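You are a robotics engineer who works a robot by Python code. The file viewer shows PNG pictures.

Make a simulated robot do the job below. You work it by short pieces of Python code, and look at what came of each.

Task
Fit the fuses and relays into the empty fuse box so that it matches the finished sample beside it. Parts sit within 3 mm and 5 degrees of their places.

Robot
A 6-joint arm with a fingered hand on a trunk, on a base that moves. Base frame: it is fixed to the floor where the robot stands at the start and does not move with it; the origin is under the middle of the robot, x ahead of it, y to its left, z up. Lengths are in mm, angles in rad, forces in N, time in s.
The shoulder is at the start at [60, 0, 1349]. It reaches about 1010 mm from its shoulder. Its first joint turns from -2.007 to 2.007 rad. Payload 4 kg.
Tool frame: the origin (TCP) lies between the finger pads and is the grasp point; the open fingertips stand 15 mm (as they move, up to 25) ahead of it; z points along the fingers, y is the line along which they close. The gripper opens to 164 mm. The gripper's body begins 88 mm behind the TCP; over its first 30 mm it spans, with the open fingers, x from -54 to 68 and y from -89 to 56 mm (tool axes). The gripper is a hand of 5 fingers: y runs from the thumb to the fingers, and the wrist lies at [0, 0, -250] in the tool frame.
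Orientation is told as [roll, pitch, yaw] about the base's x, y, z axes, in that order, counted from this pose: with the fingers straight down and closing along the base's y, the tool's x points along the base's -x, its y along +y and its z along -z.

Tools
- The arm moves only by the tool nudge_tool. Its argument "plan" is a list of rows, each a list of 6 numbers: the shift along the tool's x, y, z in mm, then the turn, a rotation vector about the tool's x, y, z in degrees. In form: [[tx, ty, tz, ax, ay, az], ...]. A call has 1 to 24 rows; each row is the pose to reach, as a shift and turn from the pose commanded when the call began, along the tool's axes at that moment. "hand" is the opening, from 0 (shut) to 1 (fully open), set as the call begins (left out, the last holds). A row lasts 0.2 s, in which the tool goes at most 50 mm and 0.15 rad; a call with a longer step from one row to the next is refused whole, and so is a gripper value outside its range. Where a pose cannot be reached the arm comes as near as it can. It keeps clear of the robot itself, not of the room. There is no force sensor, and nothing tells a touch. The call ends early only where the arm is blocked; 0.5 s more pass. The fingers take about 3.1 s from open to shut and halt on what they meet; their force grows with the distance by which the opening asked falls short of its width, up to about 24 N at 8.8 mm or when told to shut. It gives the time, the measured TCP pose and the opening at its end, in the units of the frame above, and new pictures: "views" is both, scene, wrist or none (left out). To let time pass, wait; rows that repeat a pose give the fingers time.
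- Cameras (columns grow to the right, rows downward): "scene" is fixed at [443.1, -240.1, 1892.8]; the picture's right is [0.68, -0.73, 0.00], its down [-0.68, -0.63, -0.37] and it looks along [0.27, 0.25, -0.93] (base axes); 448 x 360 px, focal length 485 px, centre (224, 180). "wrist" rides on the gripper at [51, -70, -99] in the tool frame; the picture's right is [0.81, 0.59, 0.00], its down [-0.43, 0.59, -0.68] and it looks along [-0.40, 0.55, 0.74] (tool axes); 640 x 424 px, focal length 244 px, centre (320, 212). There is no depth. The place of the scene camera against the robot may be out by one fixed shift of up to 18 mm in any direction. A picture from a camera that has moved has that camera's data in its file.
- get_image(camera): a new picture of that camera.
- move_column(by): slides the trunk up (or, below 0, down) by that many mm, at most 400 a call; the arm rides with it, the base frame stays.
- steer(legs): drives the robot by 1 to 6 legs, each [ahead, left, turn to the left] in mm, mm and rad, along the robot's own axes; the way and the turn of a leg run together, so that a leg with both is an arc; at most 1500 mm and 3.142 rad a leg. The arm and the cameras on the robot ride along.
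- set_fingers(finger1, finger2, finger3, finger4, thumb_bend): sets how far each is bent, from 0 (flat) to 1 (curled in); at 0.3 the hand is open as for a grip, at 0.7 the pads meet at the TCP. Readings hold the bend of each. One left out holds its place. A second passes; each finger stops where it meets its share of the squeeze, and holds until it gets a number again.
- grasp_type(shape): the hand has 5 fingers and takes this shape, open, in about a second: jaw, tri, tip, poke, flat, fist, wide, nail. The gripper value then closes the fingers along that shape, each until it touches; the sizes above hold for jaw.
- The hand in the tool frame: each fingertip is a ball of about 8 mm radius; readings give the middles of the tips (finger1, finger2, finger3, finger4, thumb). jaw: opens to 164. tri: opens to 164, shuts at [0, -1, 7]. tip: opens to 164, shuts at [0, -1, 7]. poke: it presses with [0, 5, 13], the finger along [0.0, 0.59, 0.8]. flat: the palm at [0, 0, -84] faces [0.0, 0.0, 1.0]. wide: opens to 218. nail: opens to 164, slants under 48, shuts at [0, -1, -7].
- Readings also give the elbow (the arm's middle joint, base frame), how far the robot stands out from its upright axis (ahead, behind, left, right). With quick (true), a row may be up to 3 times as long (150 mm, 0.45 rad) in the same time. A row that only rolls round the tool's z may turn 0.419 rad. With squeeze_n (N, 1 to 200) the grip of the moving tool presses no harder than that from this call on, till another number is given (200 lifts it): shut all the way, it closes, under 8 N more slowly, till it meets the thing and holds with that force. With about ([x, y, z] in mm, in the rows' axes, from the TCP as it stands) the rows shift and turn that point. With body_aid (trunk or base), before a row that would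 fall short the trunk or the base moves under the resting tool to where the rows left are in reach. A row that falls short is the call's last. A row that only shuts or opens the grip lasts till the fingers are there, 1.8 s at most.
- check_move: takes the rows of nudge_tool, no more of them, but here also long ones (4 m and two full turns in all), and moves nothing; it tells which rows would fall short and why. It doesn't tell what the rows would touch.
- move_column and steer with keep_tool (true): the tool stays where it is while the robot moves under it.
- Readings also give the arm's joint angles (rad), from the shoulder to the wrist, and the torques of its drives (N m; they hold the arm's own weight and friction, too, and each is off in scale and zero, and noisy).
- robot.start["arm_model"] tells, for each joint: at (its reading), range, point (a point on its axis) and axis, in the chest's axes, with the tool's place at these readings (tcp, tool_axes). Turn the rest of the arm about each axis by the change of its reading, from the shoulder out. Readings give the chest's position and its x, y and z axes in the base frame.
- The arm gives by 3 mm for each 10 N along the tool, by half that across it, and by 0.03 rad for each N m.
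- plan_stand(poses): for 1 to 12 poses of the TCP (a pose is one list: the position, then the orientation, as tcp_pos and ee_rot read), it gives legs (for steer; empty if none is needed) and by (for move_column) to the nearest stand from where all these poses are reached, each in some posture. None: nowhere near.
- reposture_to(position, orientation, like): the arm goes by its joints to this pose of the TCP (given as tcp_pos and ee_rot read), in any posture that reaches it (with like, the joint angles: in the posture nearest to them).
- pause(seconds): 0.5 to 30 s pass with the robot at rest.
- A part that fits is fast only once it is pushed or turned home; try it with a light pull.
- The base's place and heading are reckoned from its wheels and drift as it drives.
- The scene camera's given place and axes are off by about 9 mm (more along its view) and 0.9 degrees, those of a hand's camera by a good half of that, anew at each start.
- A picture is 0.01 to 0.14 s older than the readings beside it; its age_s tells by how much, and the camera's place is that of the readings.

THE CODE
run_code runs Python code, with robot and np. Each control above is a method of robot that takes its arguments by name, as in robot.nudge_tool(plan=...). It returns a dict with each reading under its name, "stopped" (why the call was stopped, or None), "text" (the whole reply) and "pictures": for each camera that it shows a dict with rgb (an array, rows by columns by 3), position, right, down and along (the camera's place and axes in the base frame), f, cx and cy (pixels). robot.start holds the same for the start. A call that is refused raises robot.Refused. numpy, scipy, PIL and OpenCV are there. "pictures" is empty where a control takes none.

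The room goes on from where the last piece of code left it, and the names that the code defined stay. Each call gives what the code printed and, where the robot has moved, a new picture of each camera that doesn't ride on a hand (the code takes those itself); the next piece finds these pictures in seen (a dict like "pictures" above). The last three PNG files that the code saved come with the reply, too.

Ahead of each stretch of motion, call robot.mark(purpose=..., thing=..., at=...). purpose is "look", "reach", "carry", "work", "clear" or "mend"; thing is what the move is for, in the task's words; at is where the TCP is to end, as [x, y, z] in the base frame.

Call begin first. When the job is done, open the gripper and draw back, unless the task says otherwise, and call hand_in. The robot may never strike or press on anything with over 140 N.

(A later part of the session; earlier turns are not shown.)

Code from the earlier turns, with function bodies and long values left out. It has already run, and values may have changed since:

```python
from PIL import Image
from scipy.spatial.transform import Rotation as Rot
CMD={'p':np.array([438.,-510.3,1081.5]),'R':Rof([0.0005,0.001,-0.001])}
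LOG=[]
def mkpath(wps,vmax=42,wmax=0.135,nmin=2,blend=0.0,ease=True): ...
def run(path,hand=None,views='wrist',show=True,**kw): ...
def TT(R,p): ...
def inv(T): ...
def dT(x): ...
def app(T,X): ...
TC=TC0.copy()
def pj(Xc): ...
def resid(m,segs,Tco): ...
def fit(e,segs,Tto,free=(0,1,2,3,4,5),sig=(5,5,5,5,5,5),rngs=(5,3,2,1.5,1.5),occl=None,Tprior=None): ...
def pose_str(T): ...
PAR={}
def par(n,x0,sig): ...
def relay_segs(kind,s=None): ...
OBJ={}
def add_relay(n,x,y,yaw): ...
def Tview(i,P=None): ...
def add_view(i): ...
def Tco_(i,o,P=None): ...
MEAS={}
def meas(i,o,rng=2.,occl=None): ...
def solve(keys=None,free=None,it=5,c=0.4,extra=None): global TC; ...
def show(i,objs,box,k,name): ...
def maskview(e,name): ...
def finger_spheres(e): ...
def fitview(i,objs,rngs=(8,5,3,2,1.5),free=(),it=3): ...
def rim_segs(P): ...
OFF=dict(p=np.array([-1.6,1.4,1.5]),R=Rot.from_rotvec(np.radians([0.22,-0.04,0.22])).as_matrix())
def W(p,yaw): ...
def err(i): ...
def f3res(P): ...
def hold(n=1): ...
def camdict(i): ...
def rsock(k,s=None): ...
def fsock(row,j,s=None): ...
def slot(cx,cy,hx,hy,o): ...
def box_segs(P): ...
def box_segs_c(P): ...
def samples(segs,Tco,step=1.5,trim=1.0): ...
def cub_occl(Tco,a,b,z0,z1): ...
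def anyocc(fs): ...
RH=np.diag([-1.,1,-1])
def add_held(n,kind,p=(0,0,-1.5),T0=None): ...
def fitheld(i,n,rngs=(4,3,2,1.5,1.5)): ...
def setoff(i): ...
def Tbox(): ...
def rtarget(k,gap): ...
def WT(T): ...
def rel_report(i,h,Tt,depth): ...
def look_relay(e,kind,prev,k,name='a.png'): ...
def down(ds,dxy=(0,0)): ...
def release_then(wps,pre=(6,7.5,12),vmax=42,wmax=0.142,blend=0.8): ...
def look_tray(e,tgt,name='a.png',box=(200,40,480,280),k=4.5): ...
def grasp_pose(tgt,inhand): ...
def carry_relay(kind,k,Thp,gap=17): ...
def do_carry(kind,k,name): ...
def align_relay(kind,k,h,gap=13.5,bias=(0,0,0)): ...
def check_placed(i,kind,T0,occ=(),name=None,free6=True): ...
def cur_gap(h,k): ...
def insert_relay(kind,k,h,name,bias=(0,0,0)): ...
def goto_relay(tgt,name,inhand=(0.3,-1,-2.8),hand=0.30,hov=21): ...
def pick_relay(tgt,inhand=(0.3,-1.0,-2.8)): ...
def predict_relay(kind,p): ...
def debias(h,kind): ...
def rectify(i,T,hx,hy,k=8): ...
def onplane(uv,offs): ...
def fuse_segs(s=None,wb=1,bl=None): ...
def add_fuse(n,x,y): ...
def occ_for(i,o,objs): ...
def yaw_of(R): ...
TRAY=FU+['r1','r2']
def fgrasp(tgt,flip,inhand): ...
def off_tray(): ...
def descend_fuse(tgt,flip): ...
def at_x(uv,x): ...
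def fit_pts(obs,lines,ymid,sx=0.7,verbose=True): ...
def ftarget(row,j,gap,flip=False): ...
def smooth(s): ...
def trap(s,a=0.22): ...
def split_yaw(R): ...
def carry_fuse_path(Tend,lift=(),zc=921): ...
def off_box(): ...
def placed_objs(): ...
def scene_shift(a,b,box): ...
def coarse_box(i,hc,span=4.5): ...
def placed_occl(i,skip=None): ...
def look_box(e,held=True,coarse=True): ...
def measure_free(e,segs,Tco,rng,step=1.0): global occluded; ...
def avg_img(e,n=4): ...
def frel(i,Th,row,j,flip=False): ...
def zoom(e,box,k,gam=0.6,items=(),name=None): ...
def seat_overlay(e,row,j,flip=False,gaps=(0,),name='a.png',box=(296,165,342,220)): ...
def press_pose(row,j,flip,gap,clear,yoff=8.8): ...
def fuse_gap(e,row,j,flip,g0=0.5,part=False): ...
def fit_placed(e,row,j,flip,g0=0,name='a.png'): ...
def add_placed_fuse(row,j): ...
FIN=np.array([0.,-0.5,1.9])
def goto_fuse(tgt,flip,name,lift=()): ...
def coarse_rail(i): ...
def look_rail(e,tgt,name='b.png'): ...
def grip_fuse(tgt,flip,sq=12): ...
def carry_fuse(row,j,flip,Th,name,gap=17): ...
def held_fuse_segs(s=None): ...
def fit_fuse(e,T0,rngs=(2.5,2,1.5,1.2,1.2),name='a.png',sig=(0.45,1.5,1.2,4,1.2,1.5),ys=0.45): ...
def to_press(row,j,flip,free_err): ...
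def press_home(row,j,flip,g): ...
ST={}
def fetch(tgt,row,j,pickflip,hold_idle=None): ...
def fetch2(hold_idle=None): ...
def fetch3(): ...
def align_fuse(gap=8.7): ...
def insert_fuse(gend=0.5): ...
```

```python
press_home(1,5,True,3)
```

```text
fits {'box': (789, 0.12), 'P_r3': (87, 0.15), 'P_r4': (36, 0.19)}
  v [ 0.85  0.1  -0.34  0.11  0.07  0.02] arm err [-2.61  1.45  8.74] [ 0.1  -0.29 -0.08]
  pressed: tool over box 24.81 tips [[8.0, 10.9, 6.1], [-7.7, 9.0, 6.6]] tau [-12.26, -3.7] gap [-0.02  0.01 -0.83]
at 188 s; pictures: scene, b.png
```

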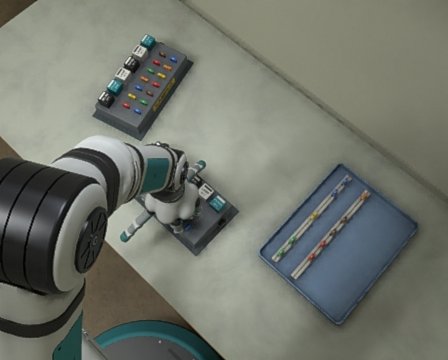

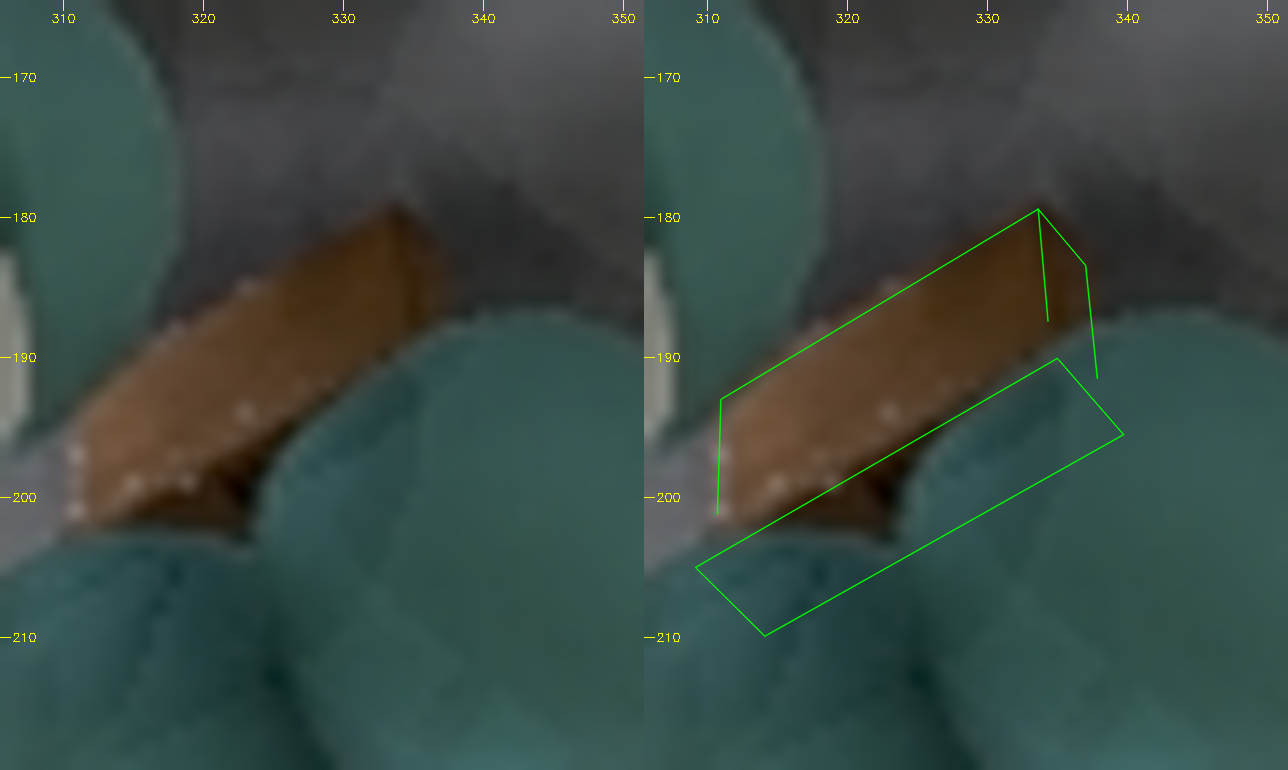

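```python
add_placed_fuse(1,5);FIN[2]=2.4
ok=fetch('f1_5',0,2,True);print(ok)
```

```text
#88 cmd [ 906.44 -168.76  866.47]
t 191.1 stop None tcp [903.4, -167.9, 869.0] rot [0.0, -0.001, 3.13] w 18.4
  tips [[112.8, -35.4, -10.6], [10.0, 14.3, 7.3], [-11.2, 14.0, 6.5], [-112.7, -37.0, -11.0], [0.3, -16.8, 7.0]] bend [0.0, 0.65, 0.65, 0.0, 0.66]
  q [0.038, 1.066, 0.0, 1.185, -0.002, 0.887, 1.543] tau [0.23, -27.33, -2.07, -9.17, 0.11, 0.07, -0.05] chest [177.2, -140.7, 1209.9] base [173.7, -143.3, 0.002]
16
  fits {'f1_5': (38, 0.29), 'f1_6': (87, 0.26), 'f2_1': (11, 0.24), 'f2_2': (49, 0.21), 'f2_3': (53, 0.25), 'f2_6': (72, 0.18), 'r1': (68, 0.25), 'r2': (93, 0.06)}
  v [ 0.8   1.97  0.1   0.   -0.02 -0.  ] arm err [-2.94 -0.34  2.82] [-0.03  0.18  0.28]
  target in tool [ 0.57 -2.28 19.52] rpy [-179.92    0.13    0.08]
  fits {'f1_5': (77, 0.3), 'f1_6': (95, 0.28), 'f2_1': (13, 0.32), 'f2_2': (50, 0.2), 'f2_3': (57, 0.19), 'f2_6': (60, 0.14), 'r1': (86, 0.13), 'r2': (97, 0.08)}
  v [-0.11  0.73 -1.35 -0.03  0.02  0.04] arm err [-2.51  0.47  3.22] [-0.14  0.18  0.4 ]
  target in tool [-0.42  0.31  2.8 ] rpy [-179.89   -0.      0.12]
#90 cmd [ 906.99 -167.02  849.35]
t 193.9 stop None tcp [904.6, -166.0, 852.6] rot [0.0, 0.001, 3.13] w 1.8
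  tips [[104.0, -33.8, -3.3], [6.5, 6.6, 6.3], [-6.7, 6.4, 6.3], [-104.5, -34.4, -3.3], [0.3, -8.7, 6.0]] bend [0.14, 0.69, 0.69, 0.14, 0.7]
  q [0.035, 1.103, 0.0, 1.166, -0.002, 0.871, 1.548] tau [0.31, -27.83, -2.18, -8.5, 0.33, -0.03, -0.02] chest [177.2, -140.9, 1209.8] base [173.8, -143.3, 0.002]
  held [-0.79 -1.06  0.57] rpy [177.96   0.69 179.31] sd [0.25 0.33 0.5  1.89 0.97 1.32] n 36 med 0.29 ymid -1.1 0.18 tip [-1.02 -1.71 19.05]
#91 cmd [650.26 128.49 889.62]
t 199.3 stop None tcp [646.9, 128.5, 892.1] rot [0.021, 0.0, -0.015] w 2.2
  tips [[88.2, -29.2, 4.9], [6.5, 6.6, 6.3], [-6.3, 6.4, 6.0], [-90.0, -28.5, 5.2], [0.3, -8.7, 6.0]] bend [0.27, 0.7, 0.7, 0.26, 0.69]
  q [-0.572, 0.648, 0.0, 1.946, 0.037, 0.534, -1.014] tau [0.39, -19.62, -2.42, -6.41, 0.0, -0.01, 0.01] chest [176.6, -140.0, 1209.0] base [173.7, -143.3, 0.002]
  fits {'box': (815, 0.13), 'P_r1': (39, 0.13), 'P_r3': (19, 0.1), 'P_r4': (97, 0.18), 'P_f15': (13, 0.17)}
  v [-0.    0.85  0.36  0.07 -0.05 -0.  ] arm err [-2.95  1.39  1.97] [ 0.21 -0.17  0.02]
  held [-0.69 -1.1   0.  ] rpy [178.59  -0.24 179.87] sd [0.24 0.33 0.48 1.94 0.88 1.3 ] n 35 med 0.37 ymid -1.1 0.17 tip [-0.61 -1.56 18.5 ]
  fuse vs seat: top [-0.56  0.53 11.43] blades [-0.58  0.45 11.43] rpy [-0.25  0.07 -0.1 ]
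True
at 199 s; pictures: scene, b.png, c.png, a.png
```

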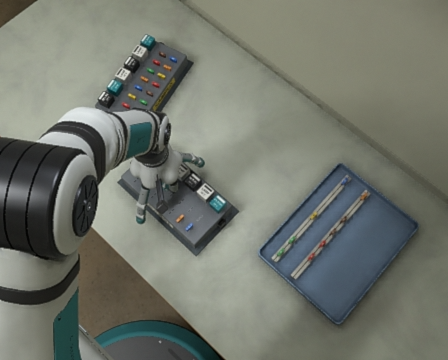

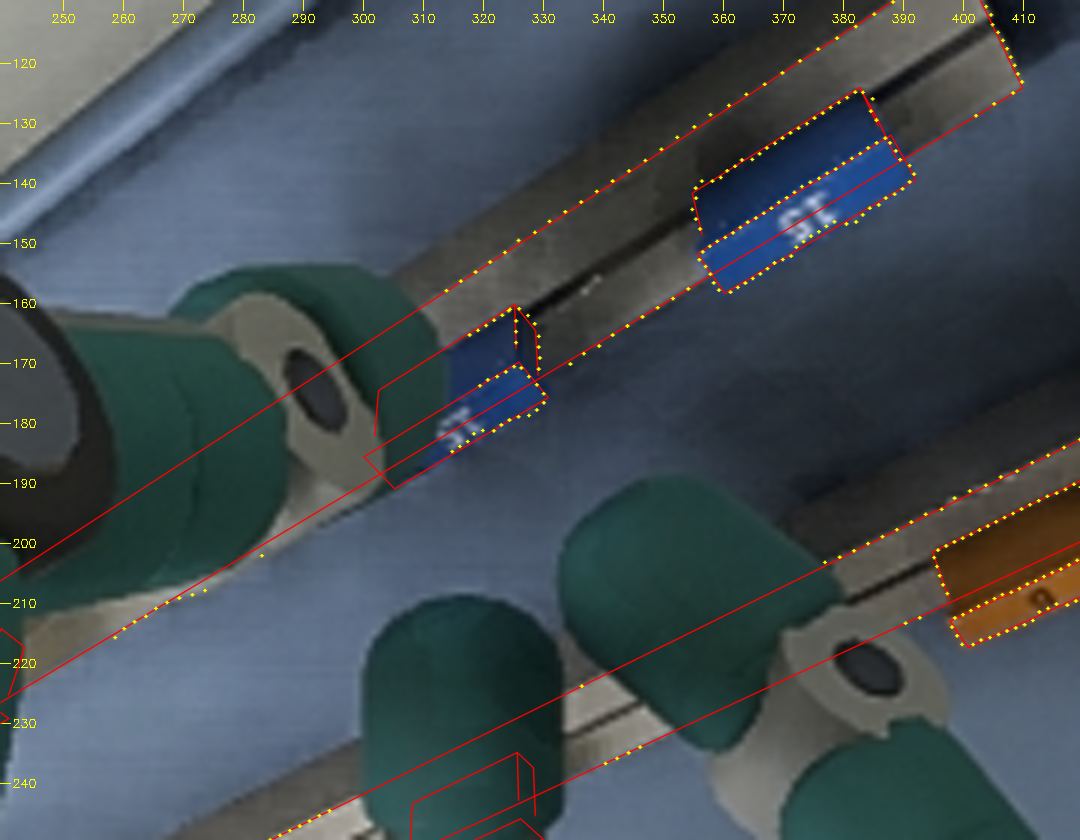

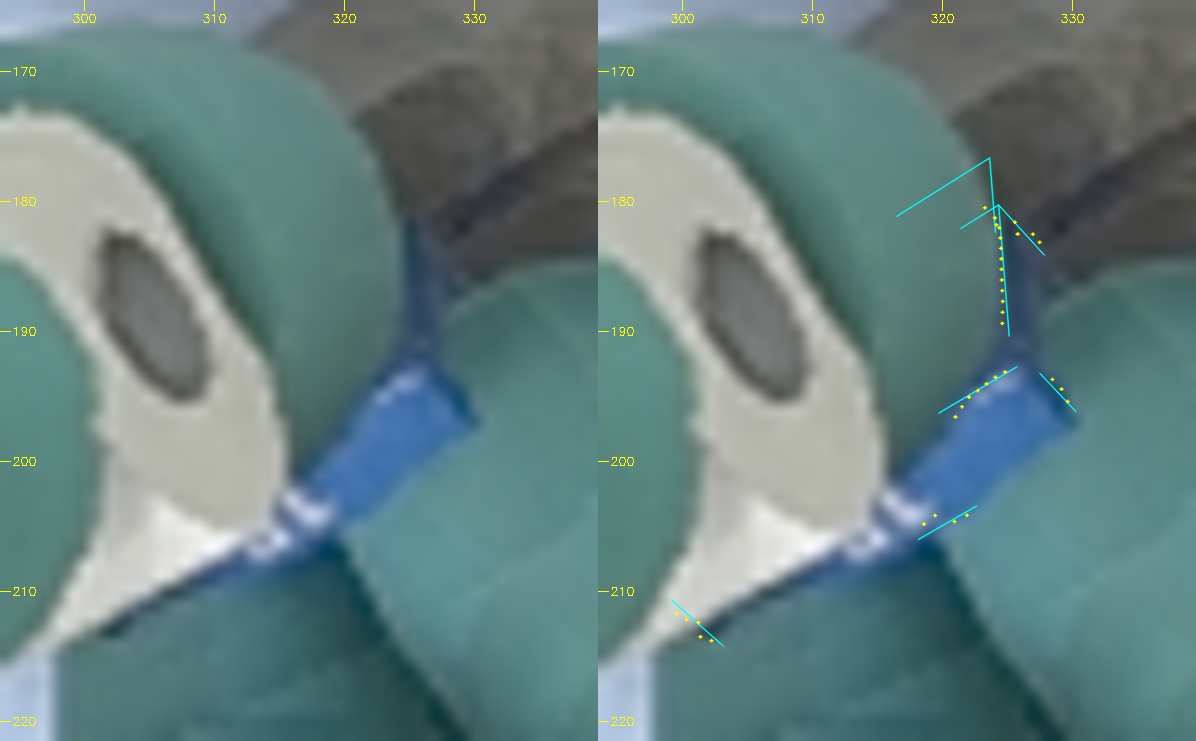

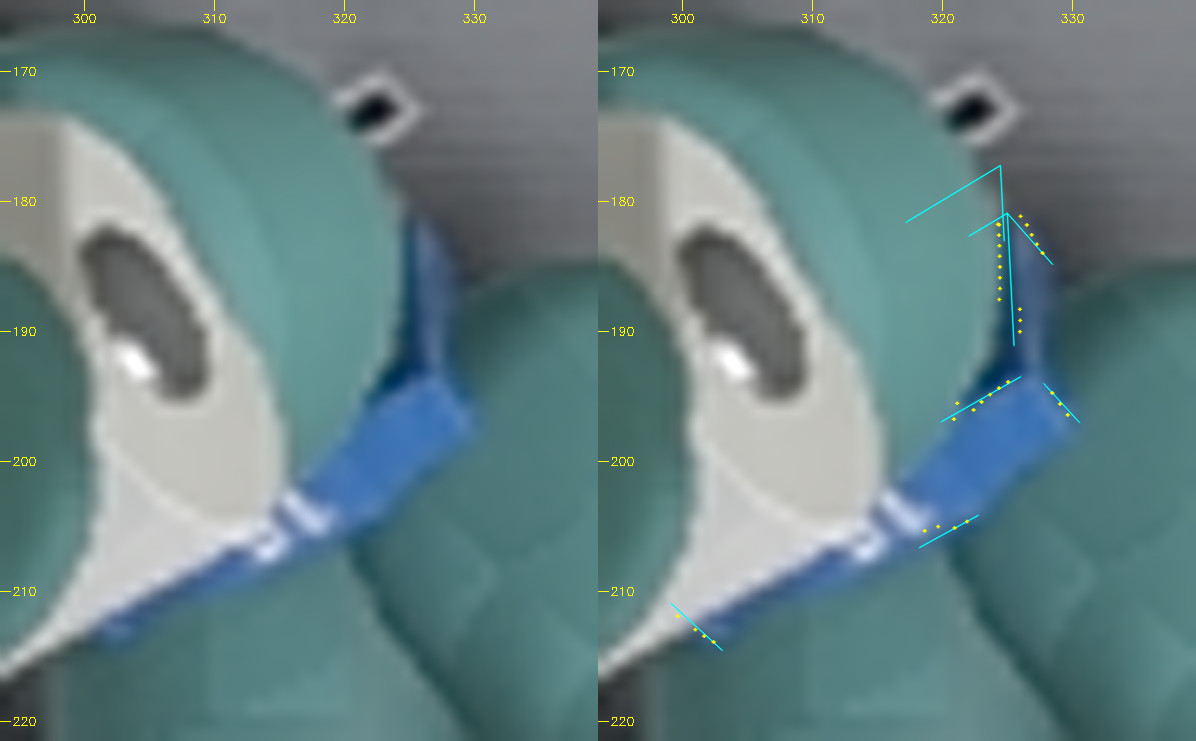

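```python
e=LOG[-1];T=fit_fuse(e,TT(RH,[-0.45,-0.95,0.1]),rngs=(0.8,0.7,0.7));frel(e['i'],T,0,2,False)
```

```text
held [-0.58 -1.23 -0.18] rpy [-179.58   -0.31 -179.63] sd [0.24 0.32 0.47 1.73 0.87 1.26] n 32 med 0.15 ymid -1.1 0.08 tip [-0.48 -1.09 18.31]
  fuse vs seat: top [-0.66  0.4  11.61] blades [-0.71  0.91 11.62] rpy [ 1.58  0.16 -0.6 ]
at 199 s; pictures: a.png
```

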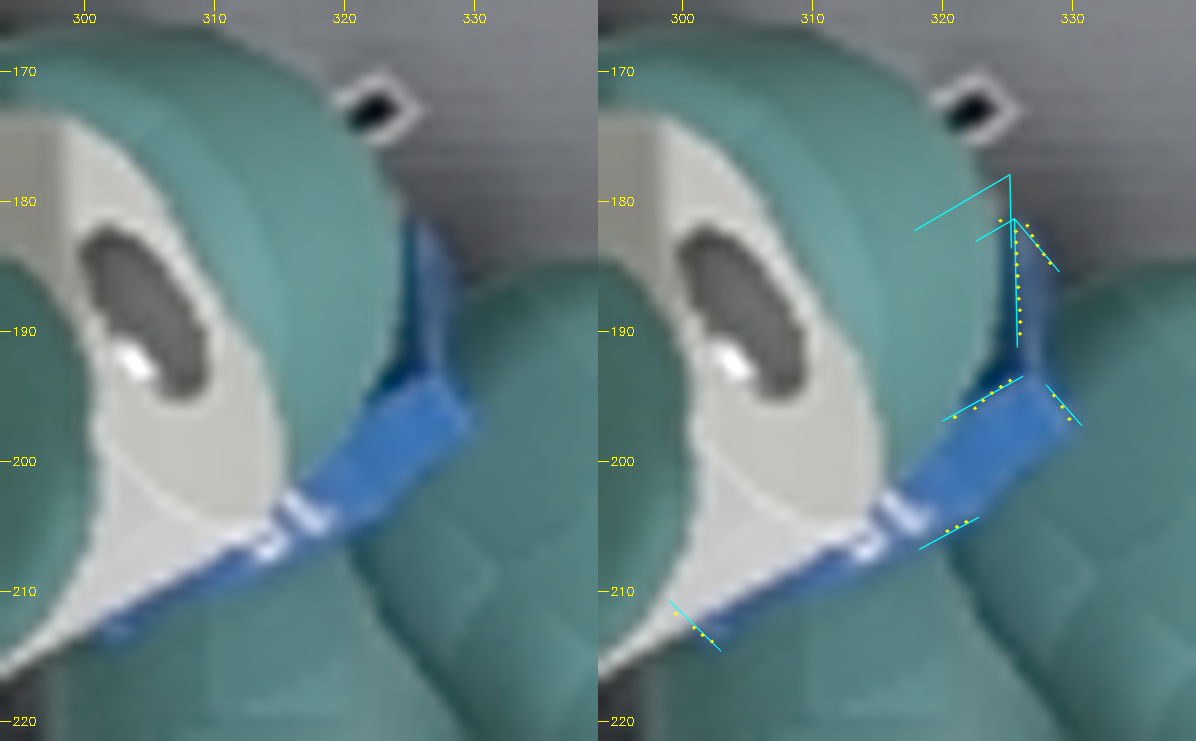

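```python
ST['Th']=T@dT(np.array([0,0,0,-0.5,0,0]));print(app(ST['Th'],[0,0,-18.5]))
insert_fuse();
```

```text
[-0.48 -1.25 18.32]
  fits {'box': (814, 0.13), 'P_r1': (40, 0.14), 'P_r3': (21, 0.1), 'P_r4': (102, 0.17), 'P_f00': (13, 0.44)}
  v [-0.89 -0.8  -0.31  0.07 -0.04  0.08] arm err [-2.02  1.86  6.35] [ 0.12 -0.3   0.05]
  inserted: tool over box 16.6 tips [[88.2, -29.2, 4.9], [6.5, 6.6, 6.3], [-6.5, 6.9, 6.1], [-90.0, -28.5, 5.2], [0.3, -8.7, 6.0]] tau [-16.06, -5.19] gap [-0.08  0.05  3.31]
  held [-0.49 -1.05 -1.17] rpy [179.23   0.21 178.79] sd [0.27 0.34 0.47 1.87 1.   1.32] n 36 med 0.46 ymid -0.97 0.19 tip [-0.57 -1.3  17.32]
  fuse vs seat: top [0.82 0.66 5.88] blades [1.04 0.41 5.88] rpy [-0.79 -0.66  1.61]
at 201 s; pictures: scene, c.png
```

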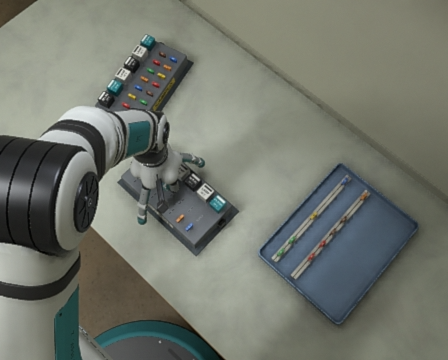

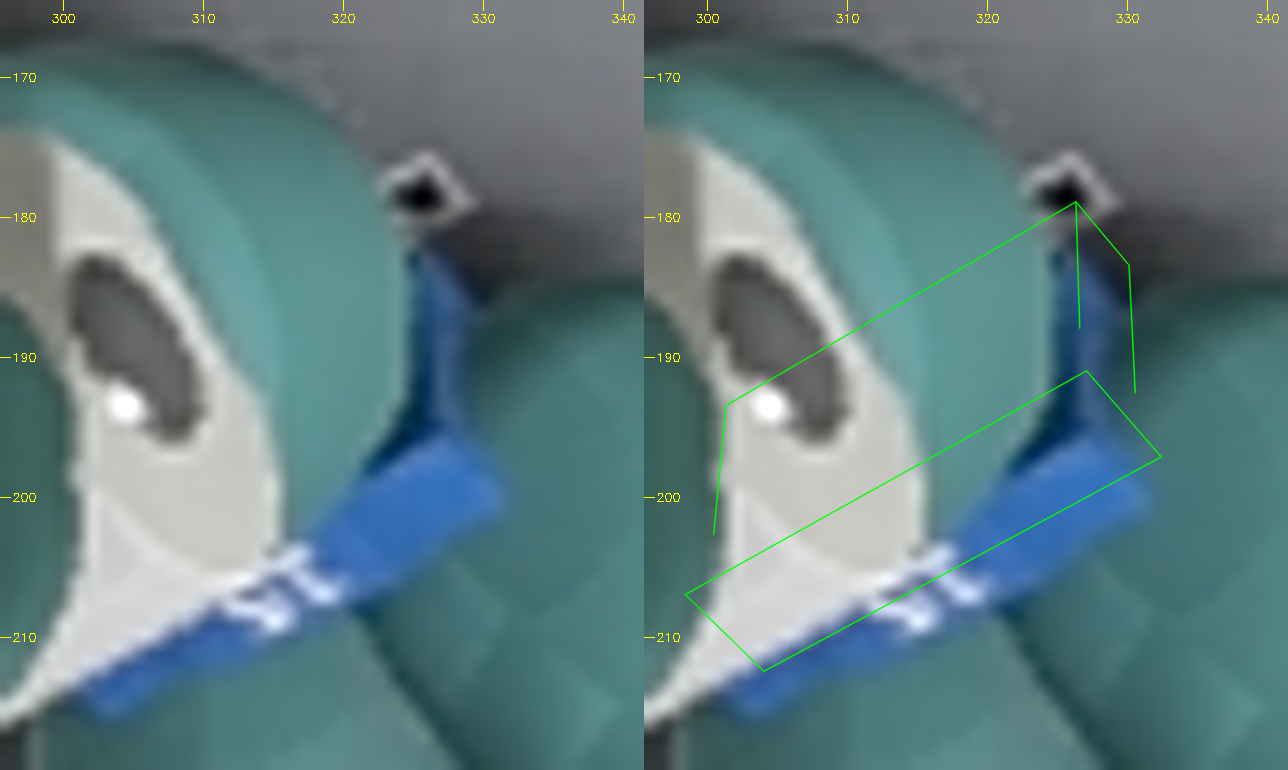

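```python
e=LOG[-1];i=e['i']
T=fit_fuse(e,TT(RH,[-0.45,-1.0,-1.6]),rngs=(1.0,0.8,0.7));frel(e['i'],T,0,2,False)
C=inv(Tview(i)@TC)@ftarget(0,2,6.8,False)
b=(312,168,340,205)
Image.fromarray(np.hstack([zoom(e,b,22,.75),zoom(e,b,22,.75,[(fuse_segs(bl=PAR['bl']),C,(0,255,0))])])).save('b.png')
print(PAR['bs'],err(91),err(92))
```

```text
held [-0.2  -0.87 -1.68] rpy [ 179.24   -0.5  -179.78] sd [0.23 0.32 0.44 1.71 0.91 1.23] n 36 med 0.11 ymid -0.97 -0.0 tip [-0.04 -1.11 16.82]
  fuse vs seat: top [0.52 0.84 6.38] blades [0.5  0.59 6.38] rpy [-0.78  0.06  0.19]
[ 38.01  37.95   8.36  -9.84 -41.76  27.96   4.72   3.61   0.87   3.11   0.87   0.86  60.74 116.59] (array([-2.95,  1.39,  1.97]), array([ 0.21, -0.17,  0.02])) (array([-2.02,  1.86,  6.35]), array([ 0.12, -0.3 ,  0.05]))
at 201 s; pictures: a.png, b.png
```

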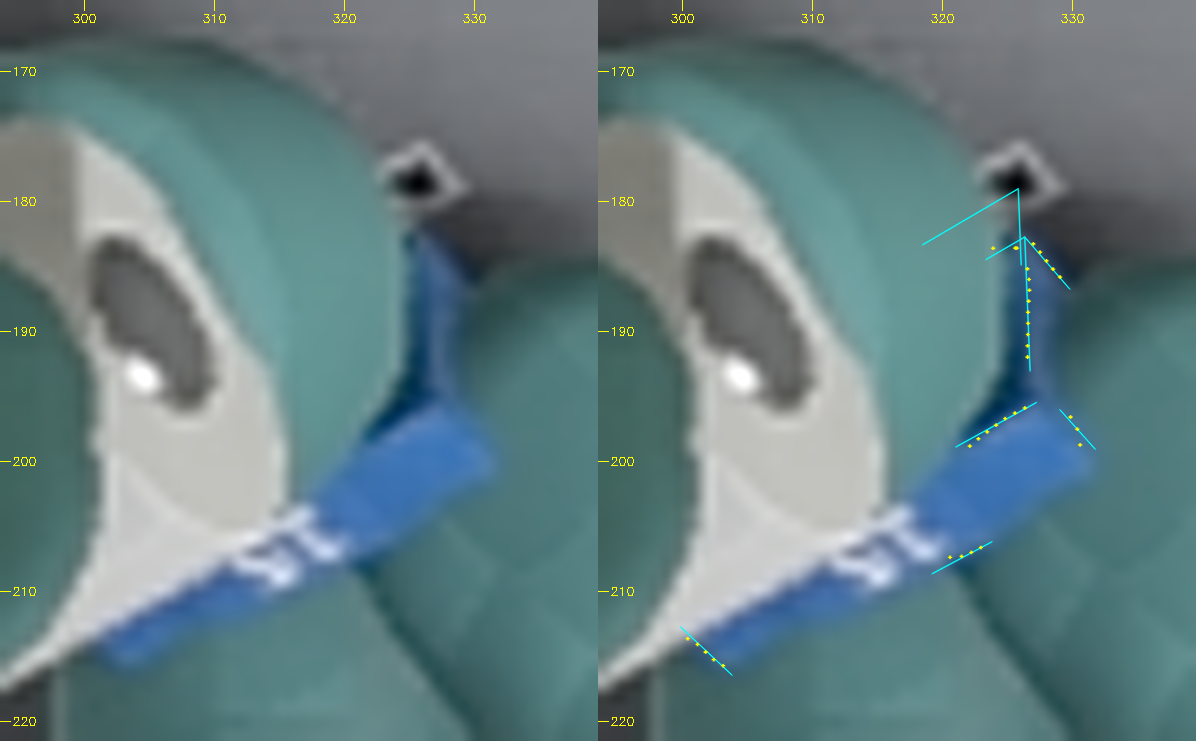

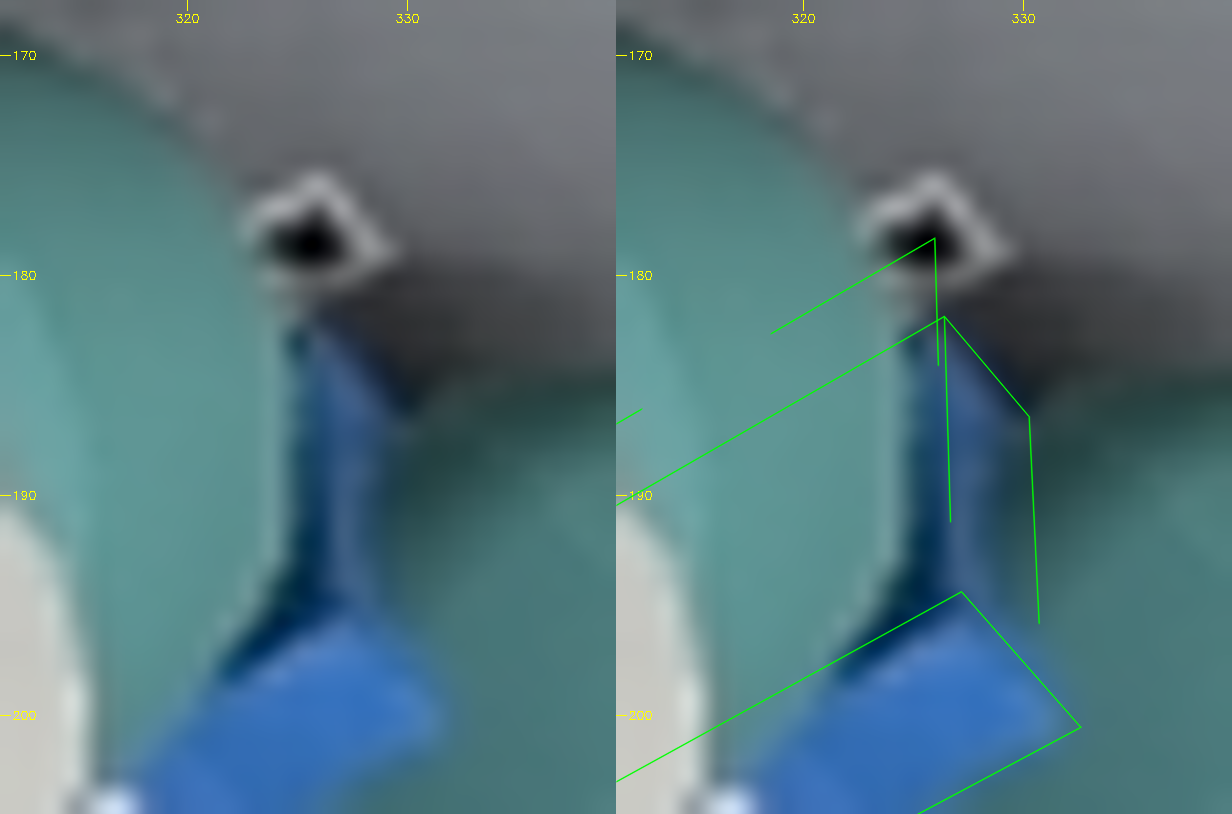

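```python
ST['Th']=Th=T;setoff(92);OFF['p'][2]=2.3;OFF['p'][:2]+=[0.1,0.1];OFF['R']=Rot.from_rotvec(np.radians(err(91)[1])).as_matrix()
robot.mark(purpose='work',thing='blue fuse',at=[648,128,883])
path=[WT(ftarget(0,2,g,False)@inv(Th)) for g in (7.4,7.6,6.2,4.5,2.7,1.2)]
print([np.round(p-CMD['p'],2) for p,_ in path])
e=run(path,show=False);look_box(e);i=e['i']
print('  tool over box',round(Tview(i)[2,3]-PAR['box'][2],2),'tips',e['r']['fingertips'],'tau',e['r']['joint torques'][1:4:2],'gap',fuse_gap(e,0,2,False,4.0))
T=fit_fuse(e,TT(RH,[Th[0,3],Th[1,3],Th[2,3]-0.3]),rngs=(1.2,0.8,0.7),name=None);D=frel(i,T,0,2,False)
seat_overlay(e,0,2,False,gaps=(4,),name='c.png')
```

```text
[array([-0.63, -0.91,  5.08]), array([-0.63, -0.91,  5.28]), array([-0.63, -0.91,  3.88]), array([-0.63, -0.91,  2.18]), array([-0.63, -0.91,  0.38]), array([-0.63, -0.91, -1.12])]
  fits {'box': (796, 0.13), 'P_r1': (40, 0.16), 'P_r3': (18, 0.12), 'P_r4': (103, 0.18), 'P_f00': (19, 0.36), 'P_f15': (22, 0.29)}
  v [-0.92  0.5  -0.11  0.03  0.    0.04] arm err [-2.64  1.73  6.27] [ 0.16 -0.12  0.22]
  tool over box 15.41 tips [[88.2, -29.2, 4.9], [6.5, 6.6, 6.3], [-6.2, 7.3, 6.7], [-90.0, -28.5, 5.2], [0.3, -8.7, 6.0]] tau [-16.84, -4.69] gap [ 0.19 -0.12  3.26]
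  held [-0.25 -1.11 -2.04] rpy [-178.63   -0.53 -179.91] sd [0.25 0.32 0.44 1.58 0.96 1.25] n 35 med 0.16 ymid -0.88 0.03 tip [-0.08 -0.66 16.45]
  fuse vs seat: top [-0.66 -0.48  5.53] blades [-0.69  0.19  5.55] rpy [2.09 0.07 0.34]
at 202 s; pictures: scene, c.png
```

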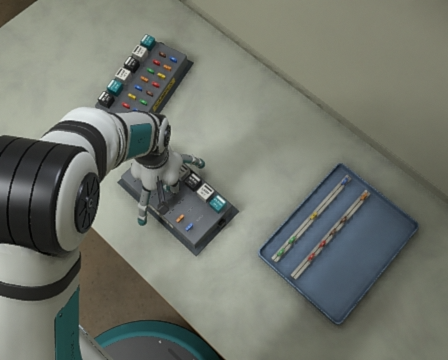

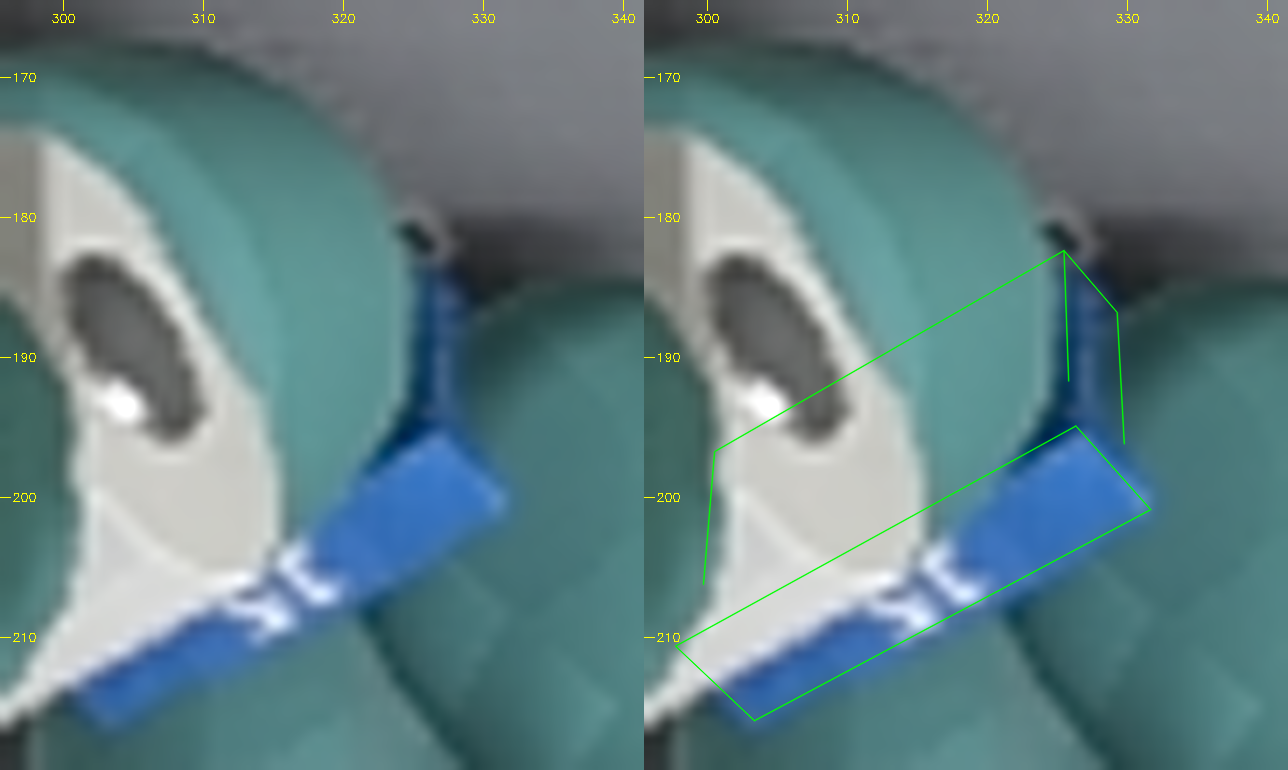

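```python
e=run(down([0.5,1.5,2.5],dxy=(0.3,0.1)),hand=0.0,squeeze_n=22,show=False);look_box(e);i=e['i']
print('  tool over box',round(Tview(i)[2,3]-PAR['box'][2],2),'tips',e['r']['fingertips'],'tau',e['r']['joint torques'][1:4:2],'gap',fuse_gap(e,0,2,False,4.0))
T=fit_fuse(e,TT(RH,[T[0,3],T[1,3],T[2,3]-0.3]),rngs=(1.2,0.8,0.7),name='a.png');D=frel(i,T,0,2,False)
seat_overlay(e,0,2,False,gaps=(4,),name='c.png')
```

```text
fits {'box': (807, 0.14), 'P_r1': (40, 0.15), 'P_r3': (21, 0.1), 'P_r4': (105, 0.18), 'P_f00': (18, 0.39), 'P_f15': (21, 0.37)}
  v [-0.67 -0.75 -0.61  0.05 -0.06 -0.  ] arm err [-2.96  1.94  7.05] [ 0.15 -0.16  0.2 ]
  tool over box 13.69 tips [[88.2, -29.2, 4.9], [5.2, 6.3, 5.9], [-5.9, 5.2, 6.0], [-90.0, -28.5, 5.2], [0.1, -7.0, 5.8]] tau [-15.48, -3.48] gap [ 0.01 -0.01  4.27]
  held [-0.37 -0.97 -2.1 ] rpy [-179.69    0.25  179.44] sd [0.26 0.33 0.46 1.91 1.01 1.3 ] n 33 med 0.24 ymid -0.62 0.3 tip [-0.45 -0.86 16.39]
  fuse vs seat: top [-0.57 -0.03  3.88] blades [-0.33  0.3   3.89] rpy [ 1.01 -0.75  0.95]
at 203 s; pictures: scene, a.png, c.png
```

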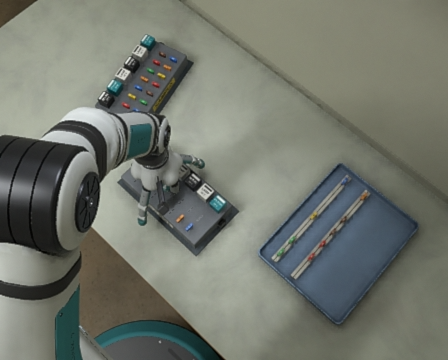

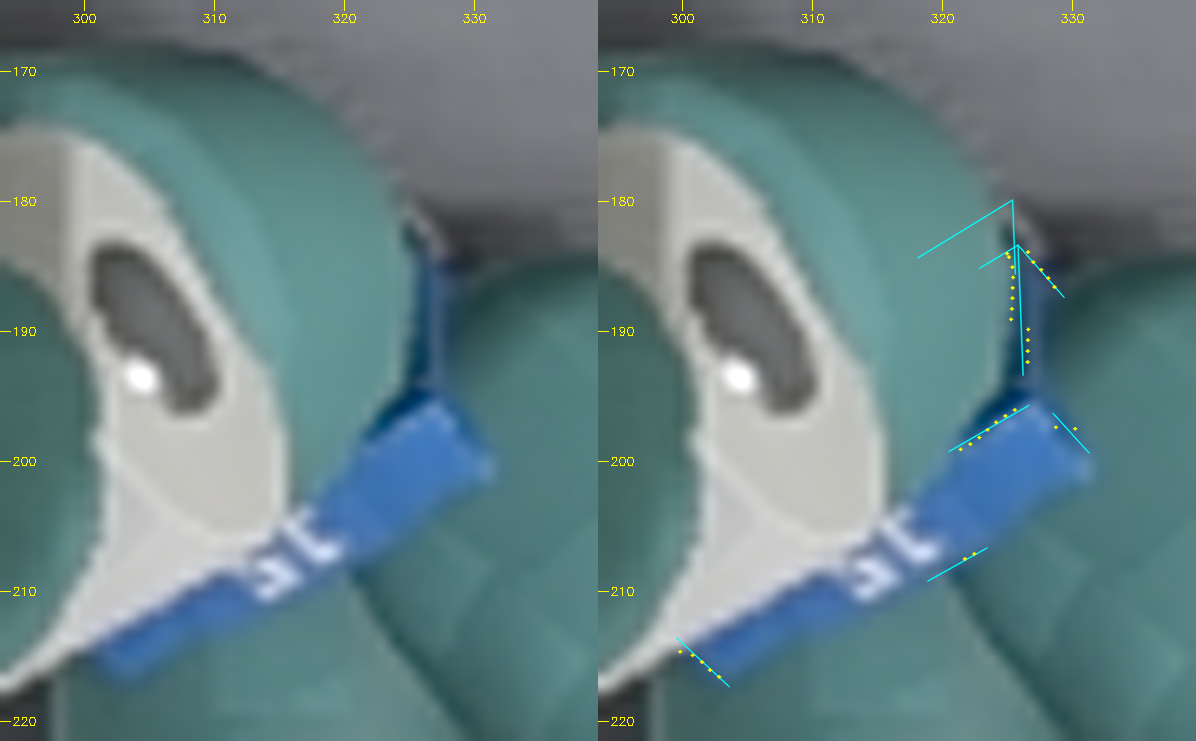

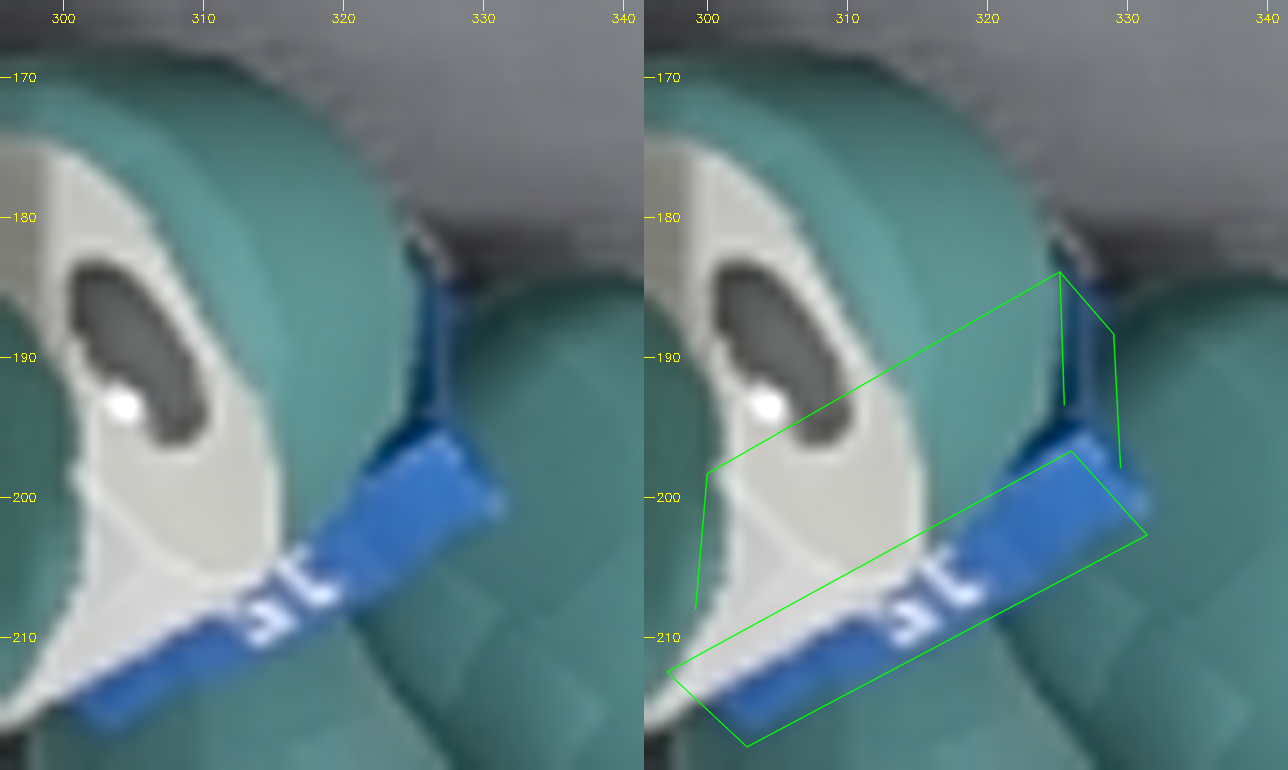

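```python
x=to_press(0,2,False,(np.array([-2.7,1.6,2.6]),err(91)[1]))
```

```text
fits {'box': (762, 0.11), 'P_r1': (32, 0.26), 'P_r2': (24, 0.12), 'P_r4': (79, 0.19), 'P_r5': (112, 0.1), 'P_f15': (64, 0.19)}
  v [-0.26 -0.1   0.11  0.06 -0.07 -0.02] arm err [-2.88  0.99  3.82] [ 0.1  -0.27  0.01]
  bend [0.04, 0.68, 0.67, 0.0, 0.67] [[7.7, 11.3, 5.6], [-7.8, 10.4, 7.3]]
  seat in tool [-0.14 11.16 22.3 ] rpy [-179.89   -0.1   179.99]
  placed: base [ 0.12 -0.02  2.11] rot [-1.49 -0.64  0.  ] top [-0.02  0.29  2.11] sd [0.21 0.23 0.57 1.51 2.23 1.45] 34
at 205 s; pictures: scene, a.png
```

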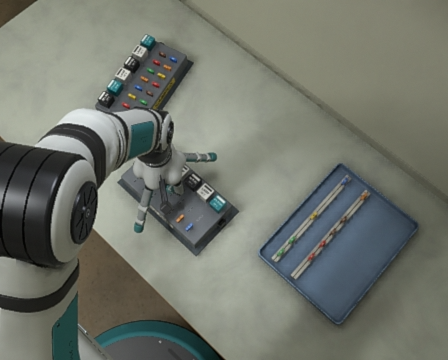

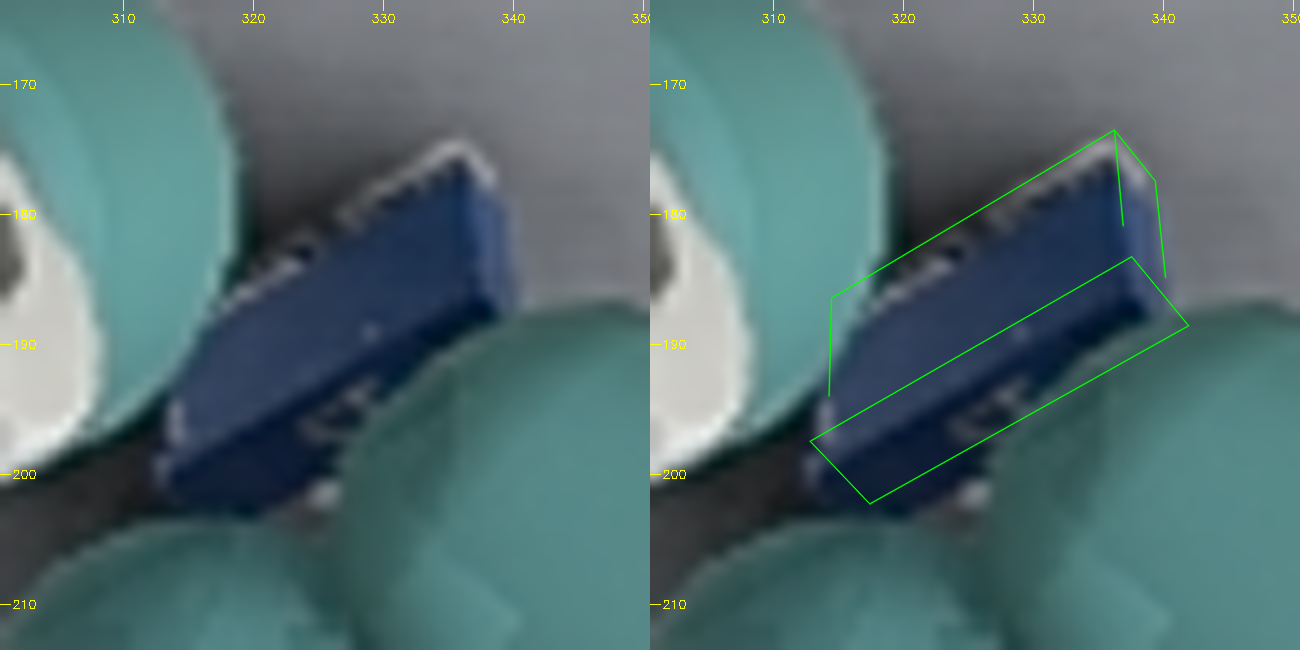

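```python
press_home(0,2,False,3)
```

```text
fits {'box': (773, 0.11), 'P_r1': (38, 0.2), 'P_r2': (19, 0.13), 'P_r4': (88, 0.19), 'P_r5': (63, 0.09), 'P_f15': (46, 0.23)}
  v [-1.05 -0.04 -0.37  0.   -0.12  0.08] arm err [-2.2   2.78  9.63] [ 0.25 -0.37  0.01]
  pressed: tool over box 24.61 tips [[6.6, 9.6, 5.4], [-7.4, 8.7, 4.9]] tau [-13.08, -3.16] gap [ 0.04 -0.01 -0.35]
at 206 s; pictures: scene, b.png
```

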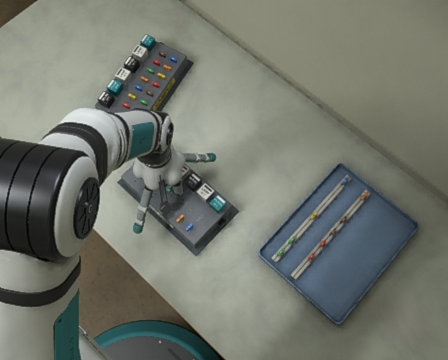

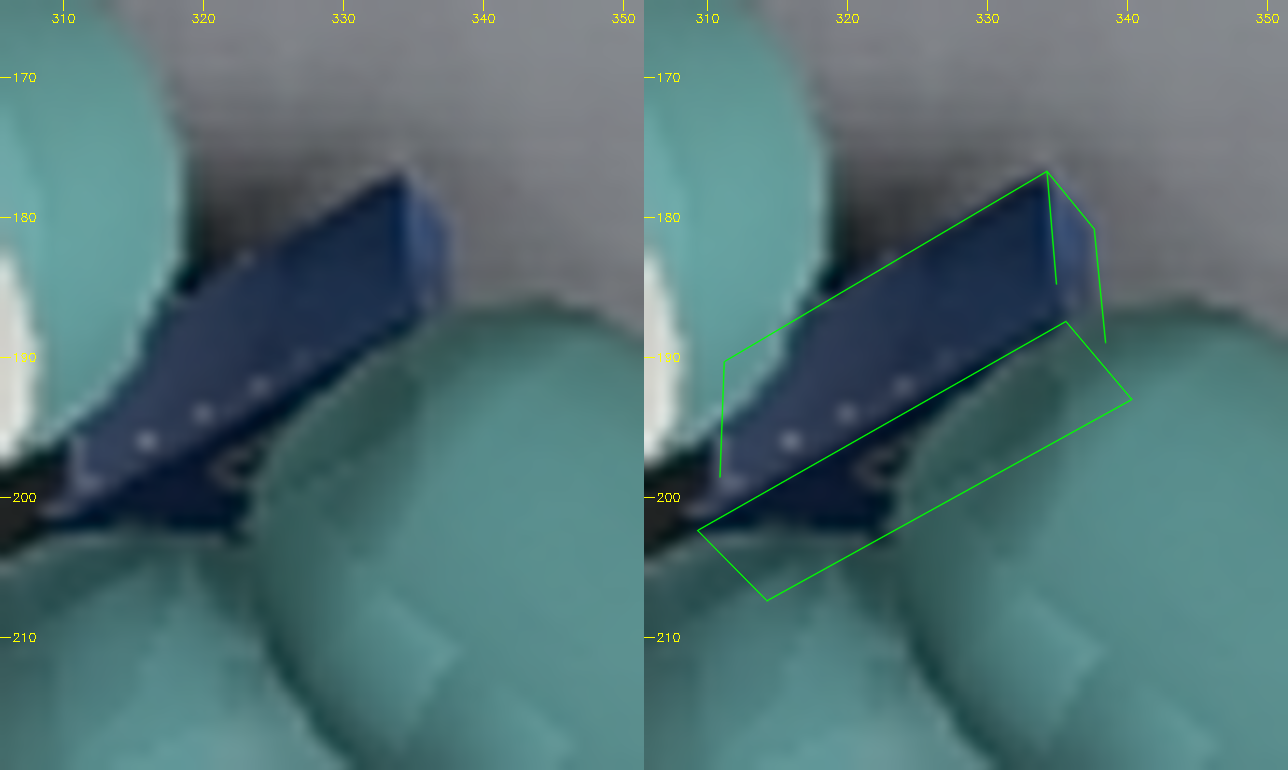

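```python
add_placed_fuse(0,2)
ok=fetch('f1_3',1,4,False);print(ok)
```

```text
#97 cmd [ 830.61 -166.96  866.48]
t 209.4 stop None tcp [828.0, -164.9, 868.1] rot [-0.002, 0.001, -0.01] w 18.2
  tips [[113.4, -37.1, -11.2], [10.1, 14.1, 6.9], [-10.7, 14.1, 6.2], [-112.3, -35.8, -10.2], [0.6, -17.0, 7.0]] bend [0.0, 0.66, 0.65, 0.0, 0.66]
  q [0.04, 0.89, 0.0, 1.541, -0.002, 0.71, -1.599] tau [1.41, -23.59, -1.79, -7.96, 0.17, -0.02, 0.1] chest [176.8, -141.7, 1209.0] base [173.7, -143.3, 0.002]
15
  fits {'f1_0': (50, 0.25), 'f1_1': (115, 0.13), 'f1_3': (52, 0.22), 'f2_2': (110, 0.14), 'f2_3': (96, 0.14), 'f2_6': (19, 0.42), 'r1': (124, 0.17), 'r2': (153, 0.33)}
  v [-0.87 -2.45  0.87 -0.05  0.03 -0.07] arm err [-1.99 -0.04  2.22] [-0.01  0.19  0.37]
  target in tool [ 0.38  0.96 18.92] rpy [-179.94    0.13 -179.83]
  fits {'f1_0': (7, 0.16), 'f1_1': (134, 0.28), 'f1_3': (48, 0.23), 'f2_2': (92, 0.2), 'f2_3': (59, 0.27), 'f2_4': (29, 0.62), 'f2_6': (37, 0.3), 'r1': (93, 0.24), 'r2': (12, 0.34)}
  v [-0.18  3.18  0.38 -0.08  0.06  0.02] arm err [-2.47  5.04  1.2 ] [ 0.2  -0.07 -0.12]
  target in tool [-0.59 -5.58  1.36] rpy [179.79  -0.26 179.51]
NOT GRIPPING
False
at 211 s; pictures: scene, b.png
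```

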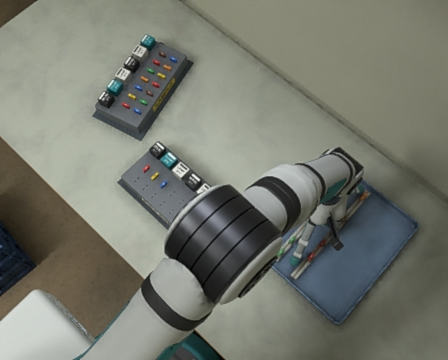

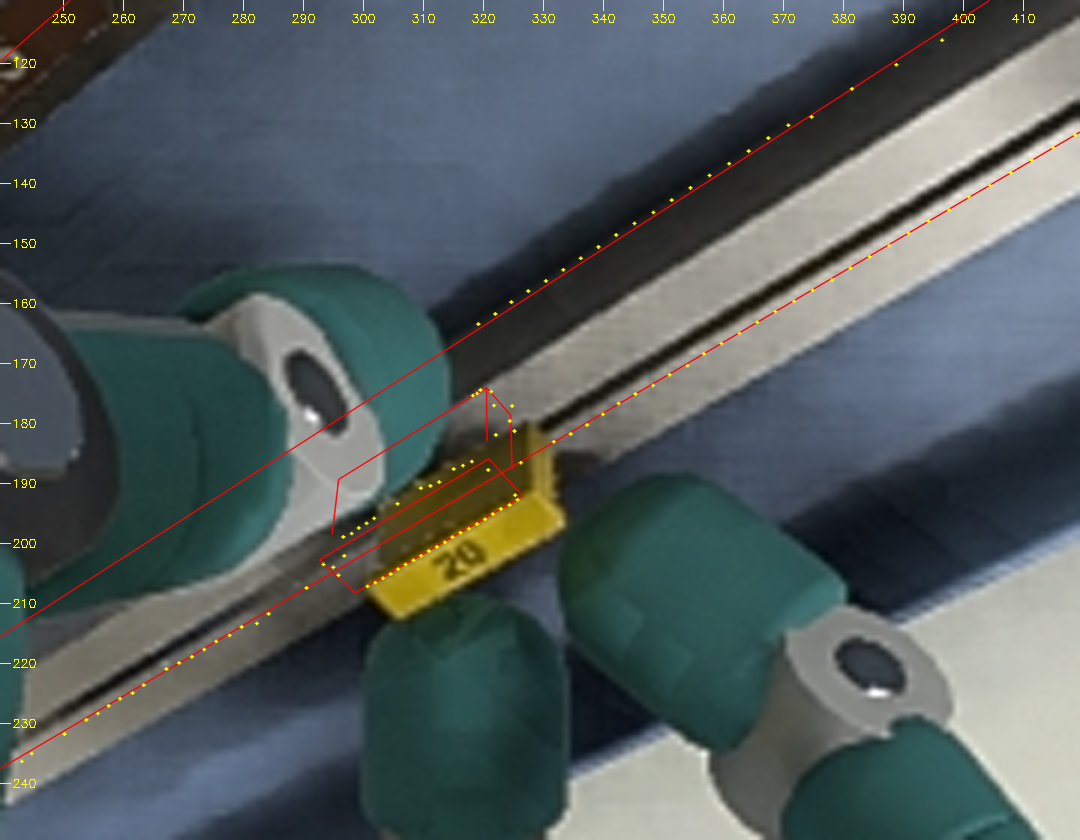

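```python
e=LOG[-1];i=e['i'];print(i)
PAR['v%d'%i][:]=PAR['v%d'%(i-1)]
for o in TRAY: MEAS.pop((i,o),None)
for rg in (3,2.5,1.5,1.5):
    for o in TRAY: meas(i,o,rg,occ_for(i,o,TRAY))
    solve([(i,o) for o in TRAY],free=['v%d'%i],c=max(.4,rg/4),it=3,extra={})
q={o:(len(MEAS[(i,o)]['t']),round(float(np.median(np.abs(resid(MEAS[(i,o)],OBJ[o]['segs'](PAR),Tco_(i,o))/MEAS[(i,o)]['w']))),2)) for o in TRAY if (i,o) in MEAS}
print(q,PAR['v%d'%i],err(i));print(pose_str(inv(Tview(i))@OBJ['f1_3']['T'](PAR)));show(i,TRAY,(240,110,420,250),6,'b.png')
```

```text
98
{'f1_1': (136, 0.15), 'f1_3': (78, 0.2), 'f2_2': (127, 0.17), 'f2_3': (92, 0.23), 'f2_6': (11, 0.76), 'r1': (135, 0.11), 'r2': (121, 0.3)} [-0.92 -2.34 -0.45 -0.01  0.19 -0.09] (array([-1.85, -0.5 ,  2.02]), array([ 0.13,  0.06, -0.01]))
[ 0.15 -0.05  2.2 ] rpy [179.86  -0.12 179.62]
at 211 s; pictures: b.png
```

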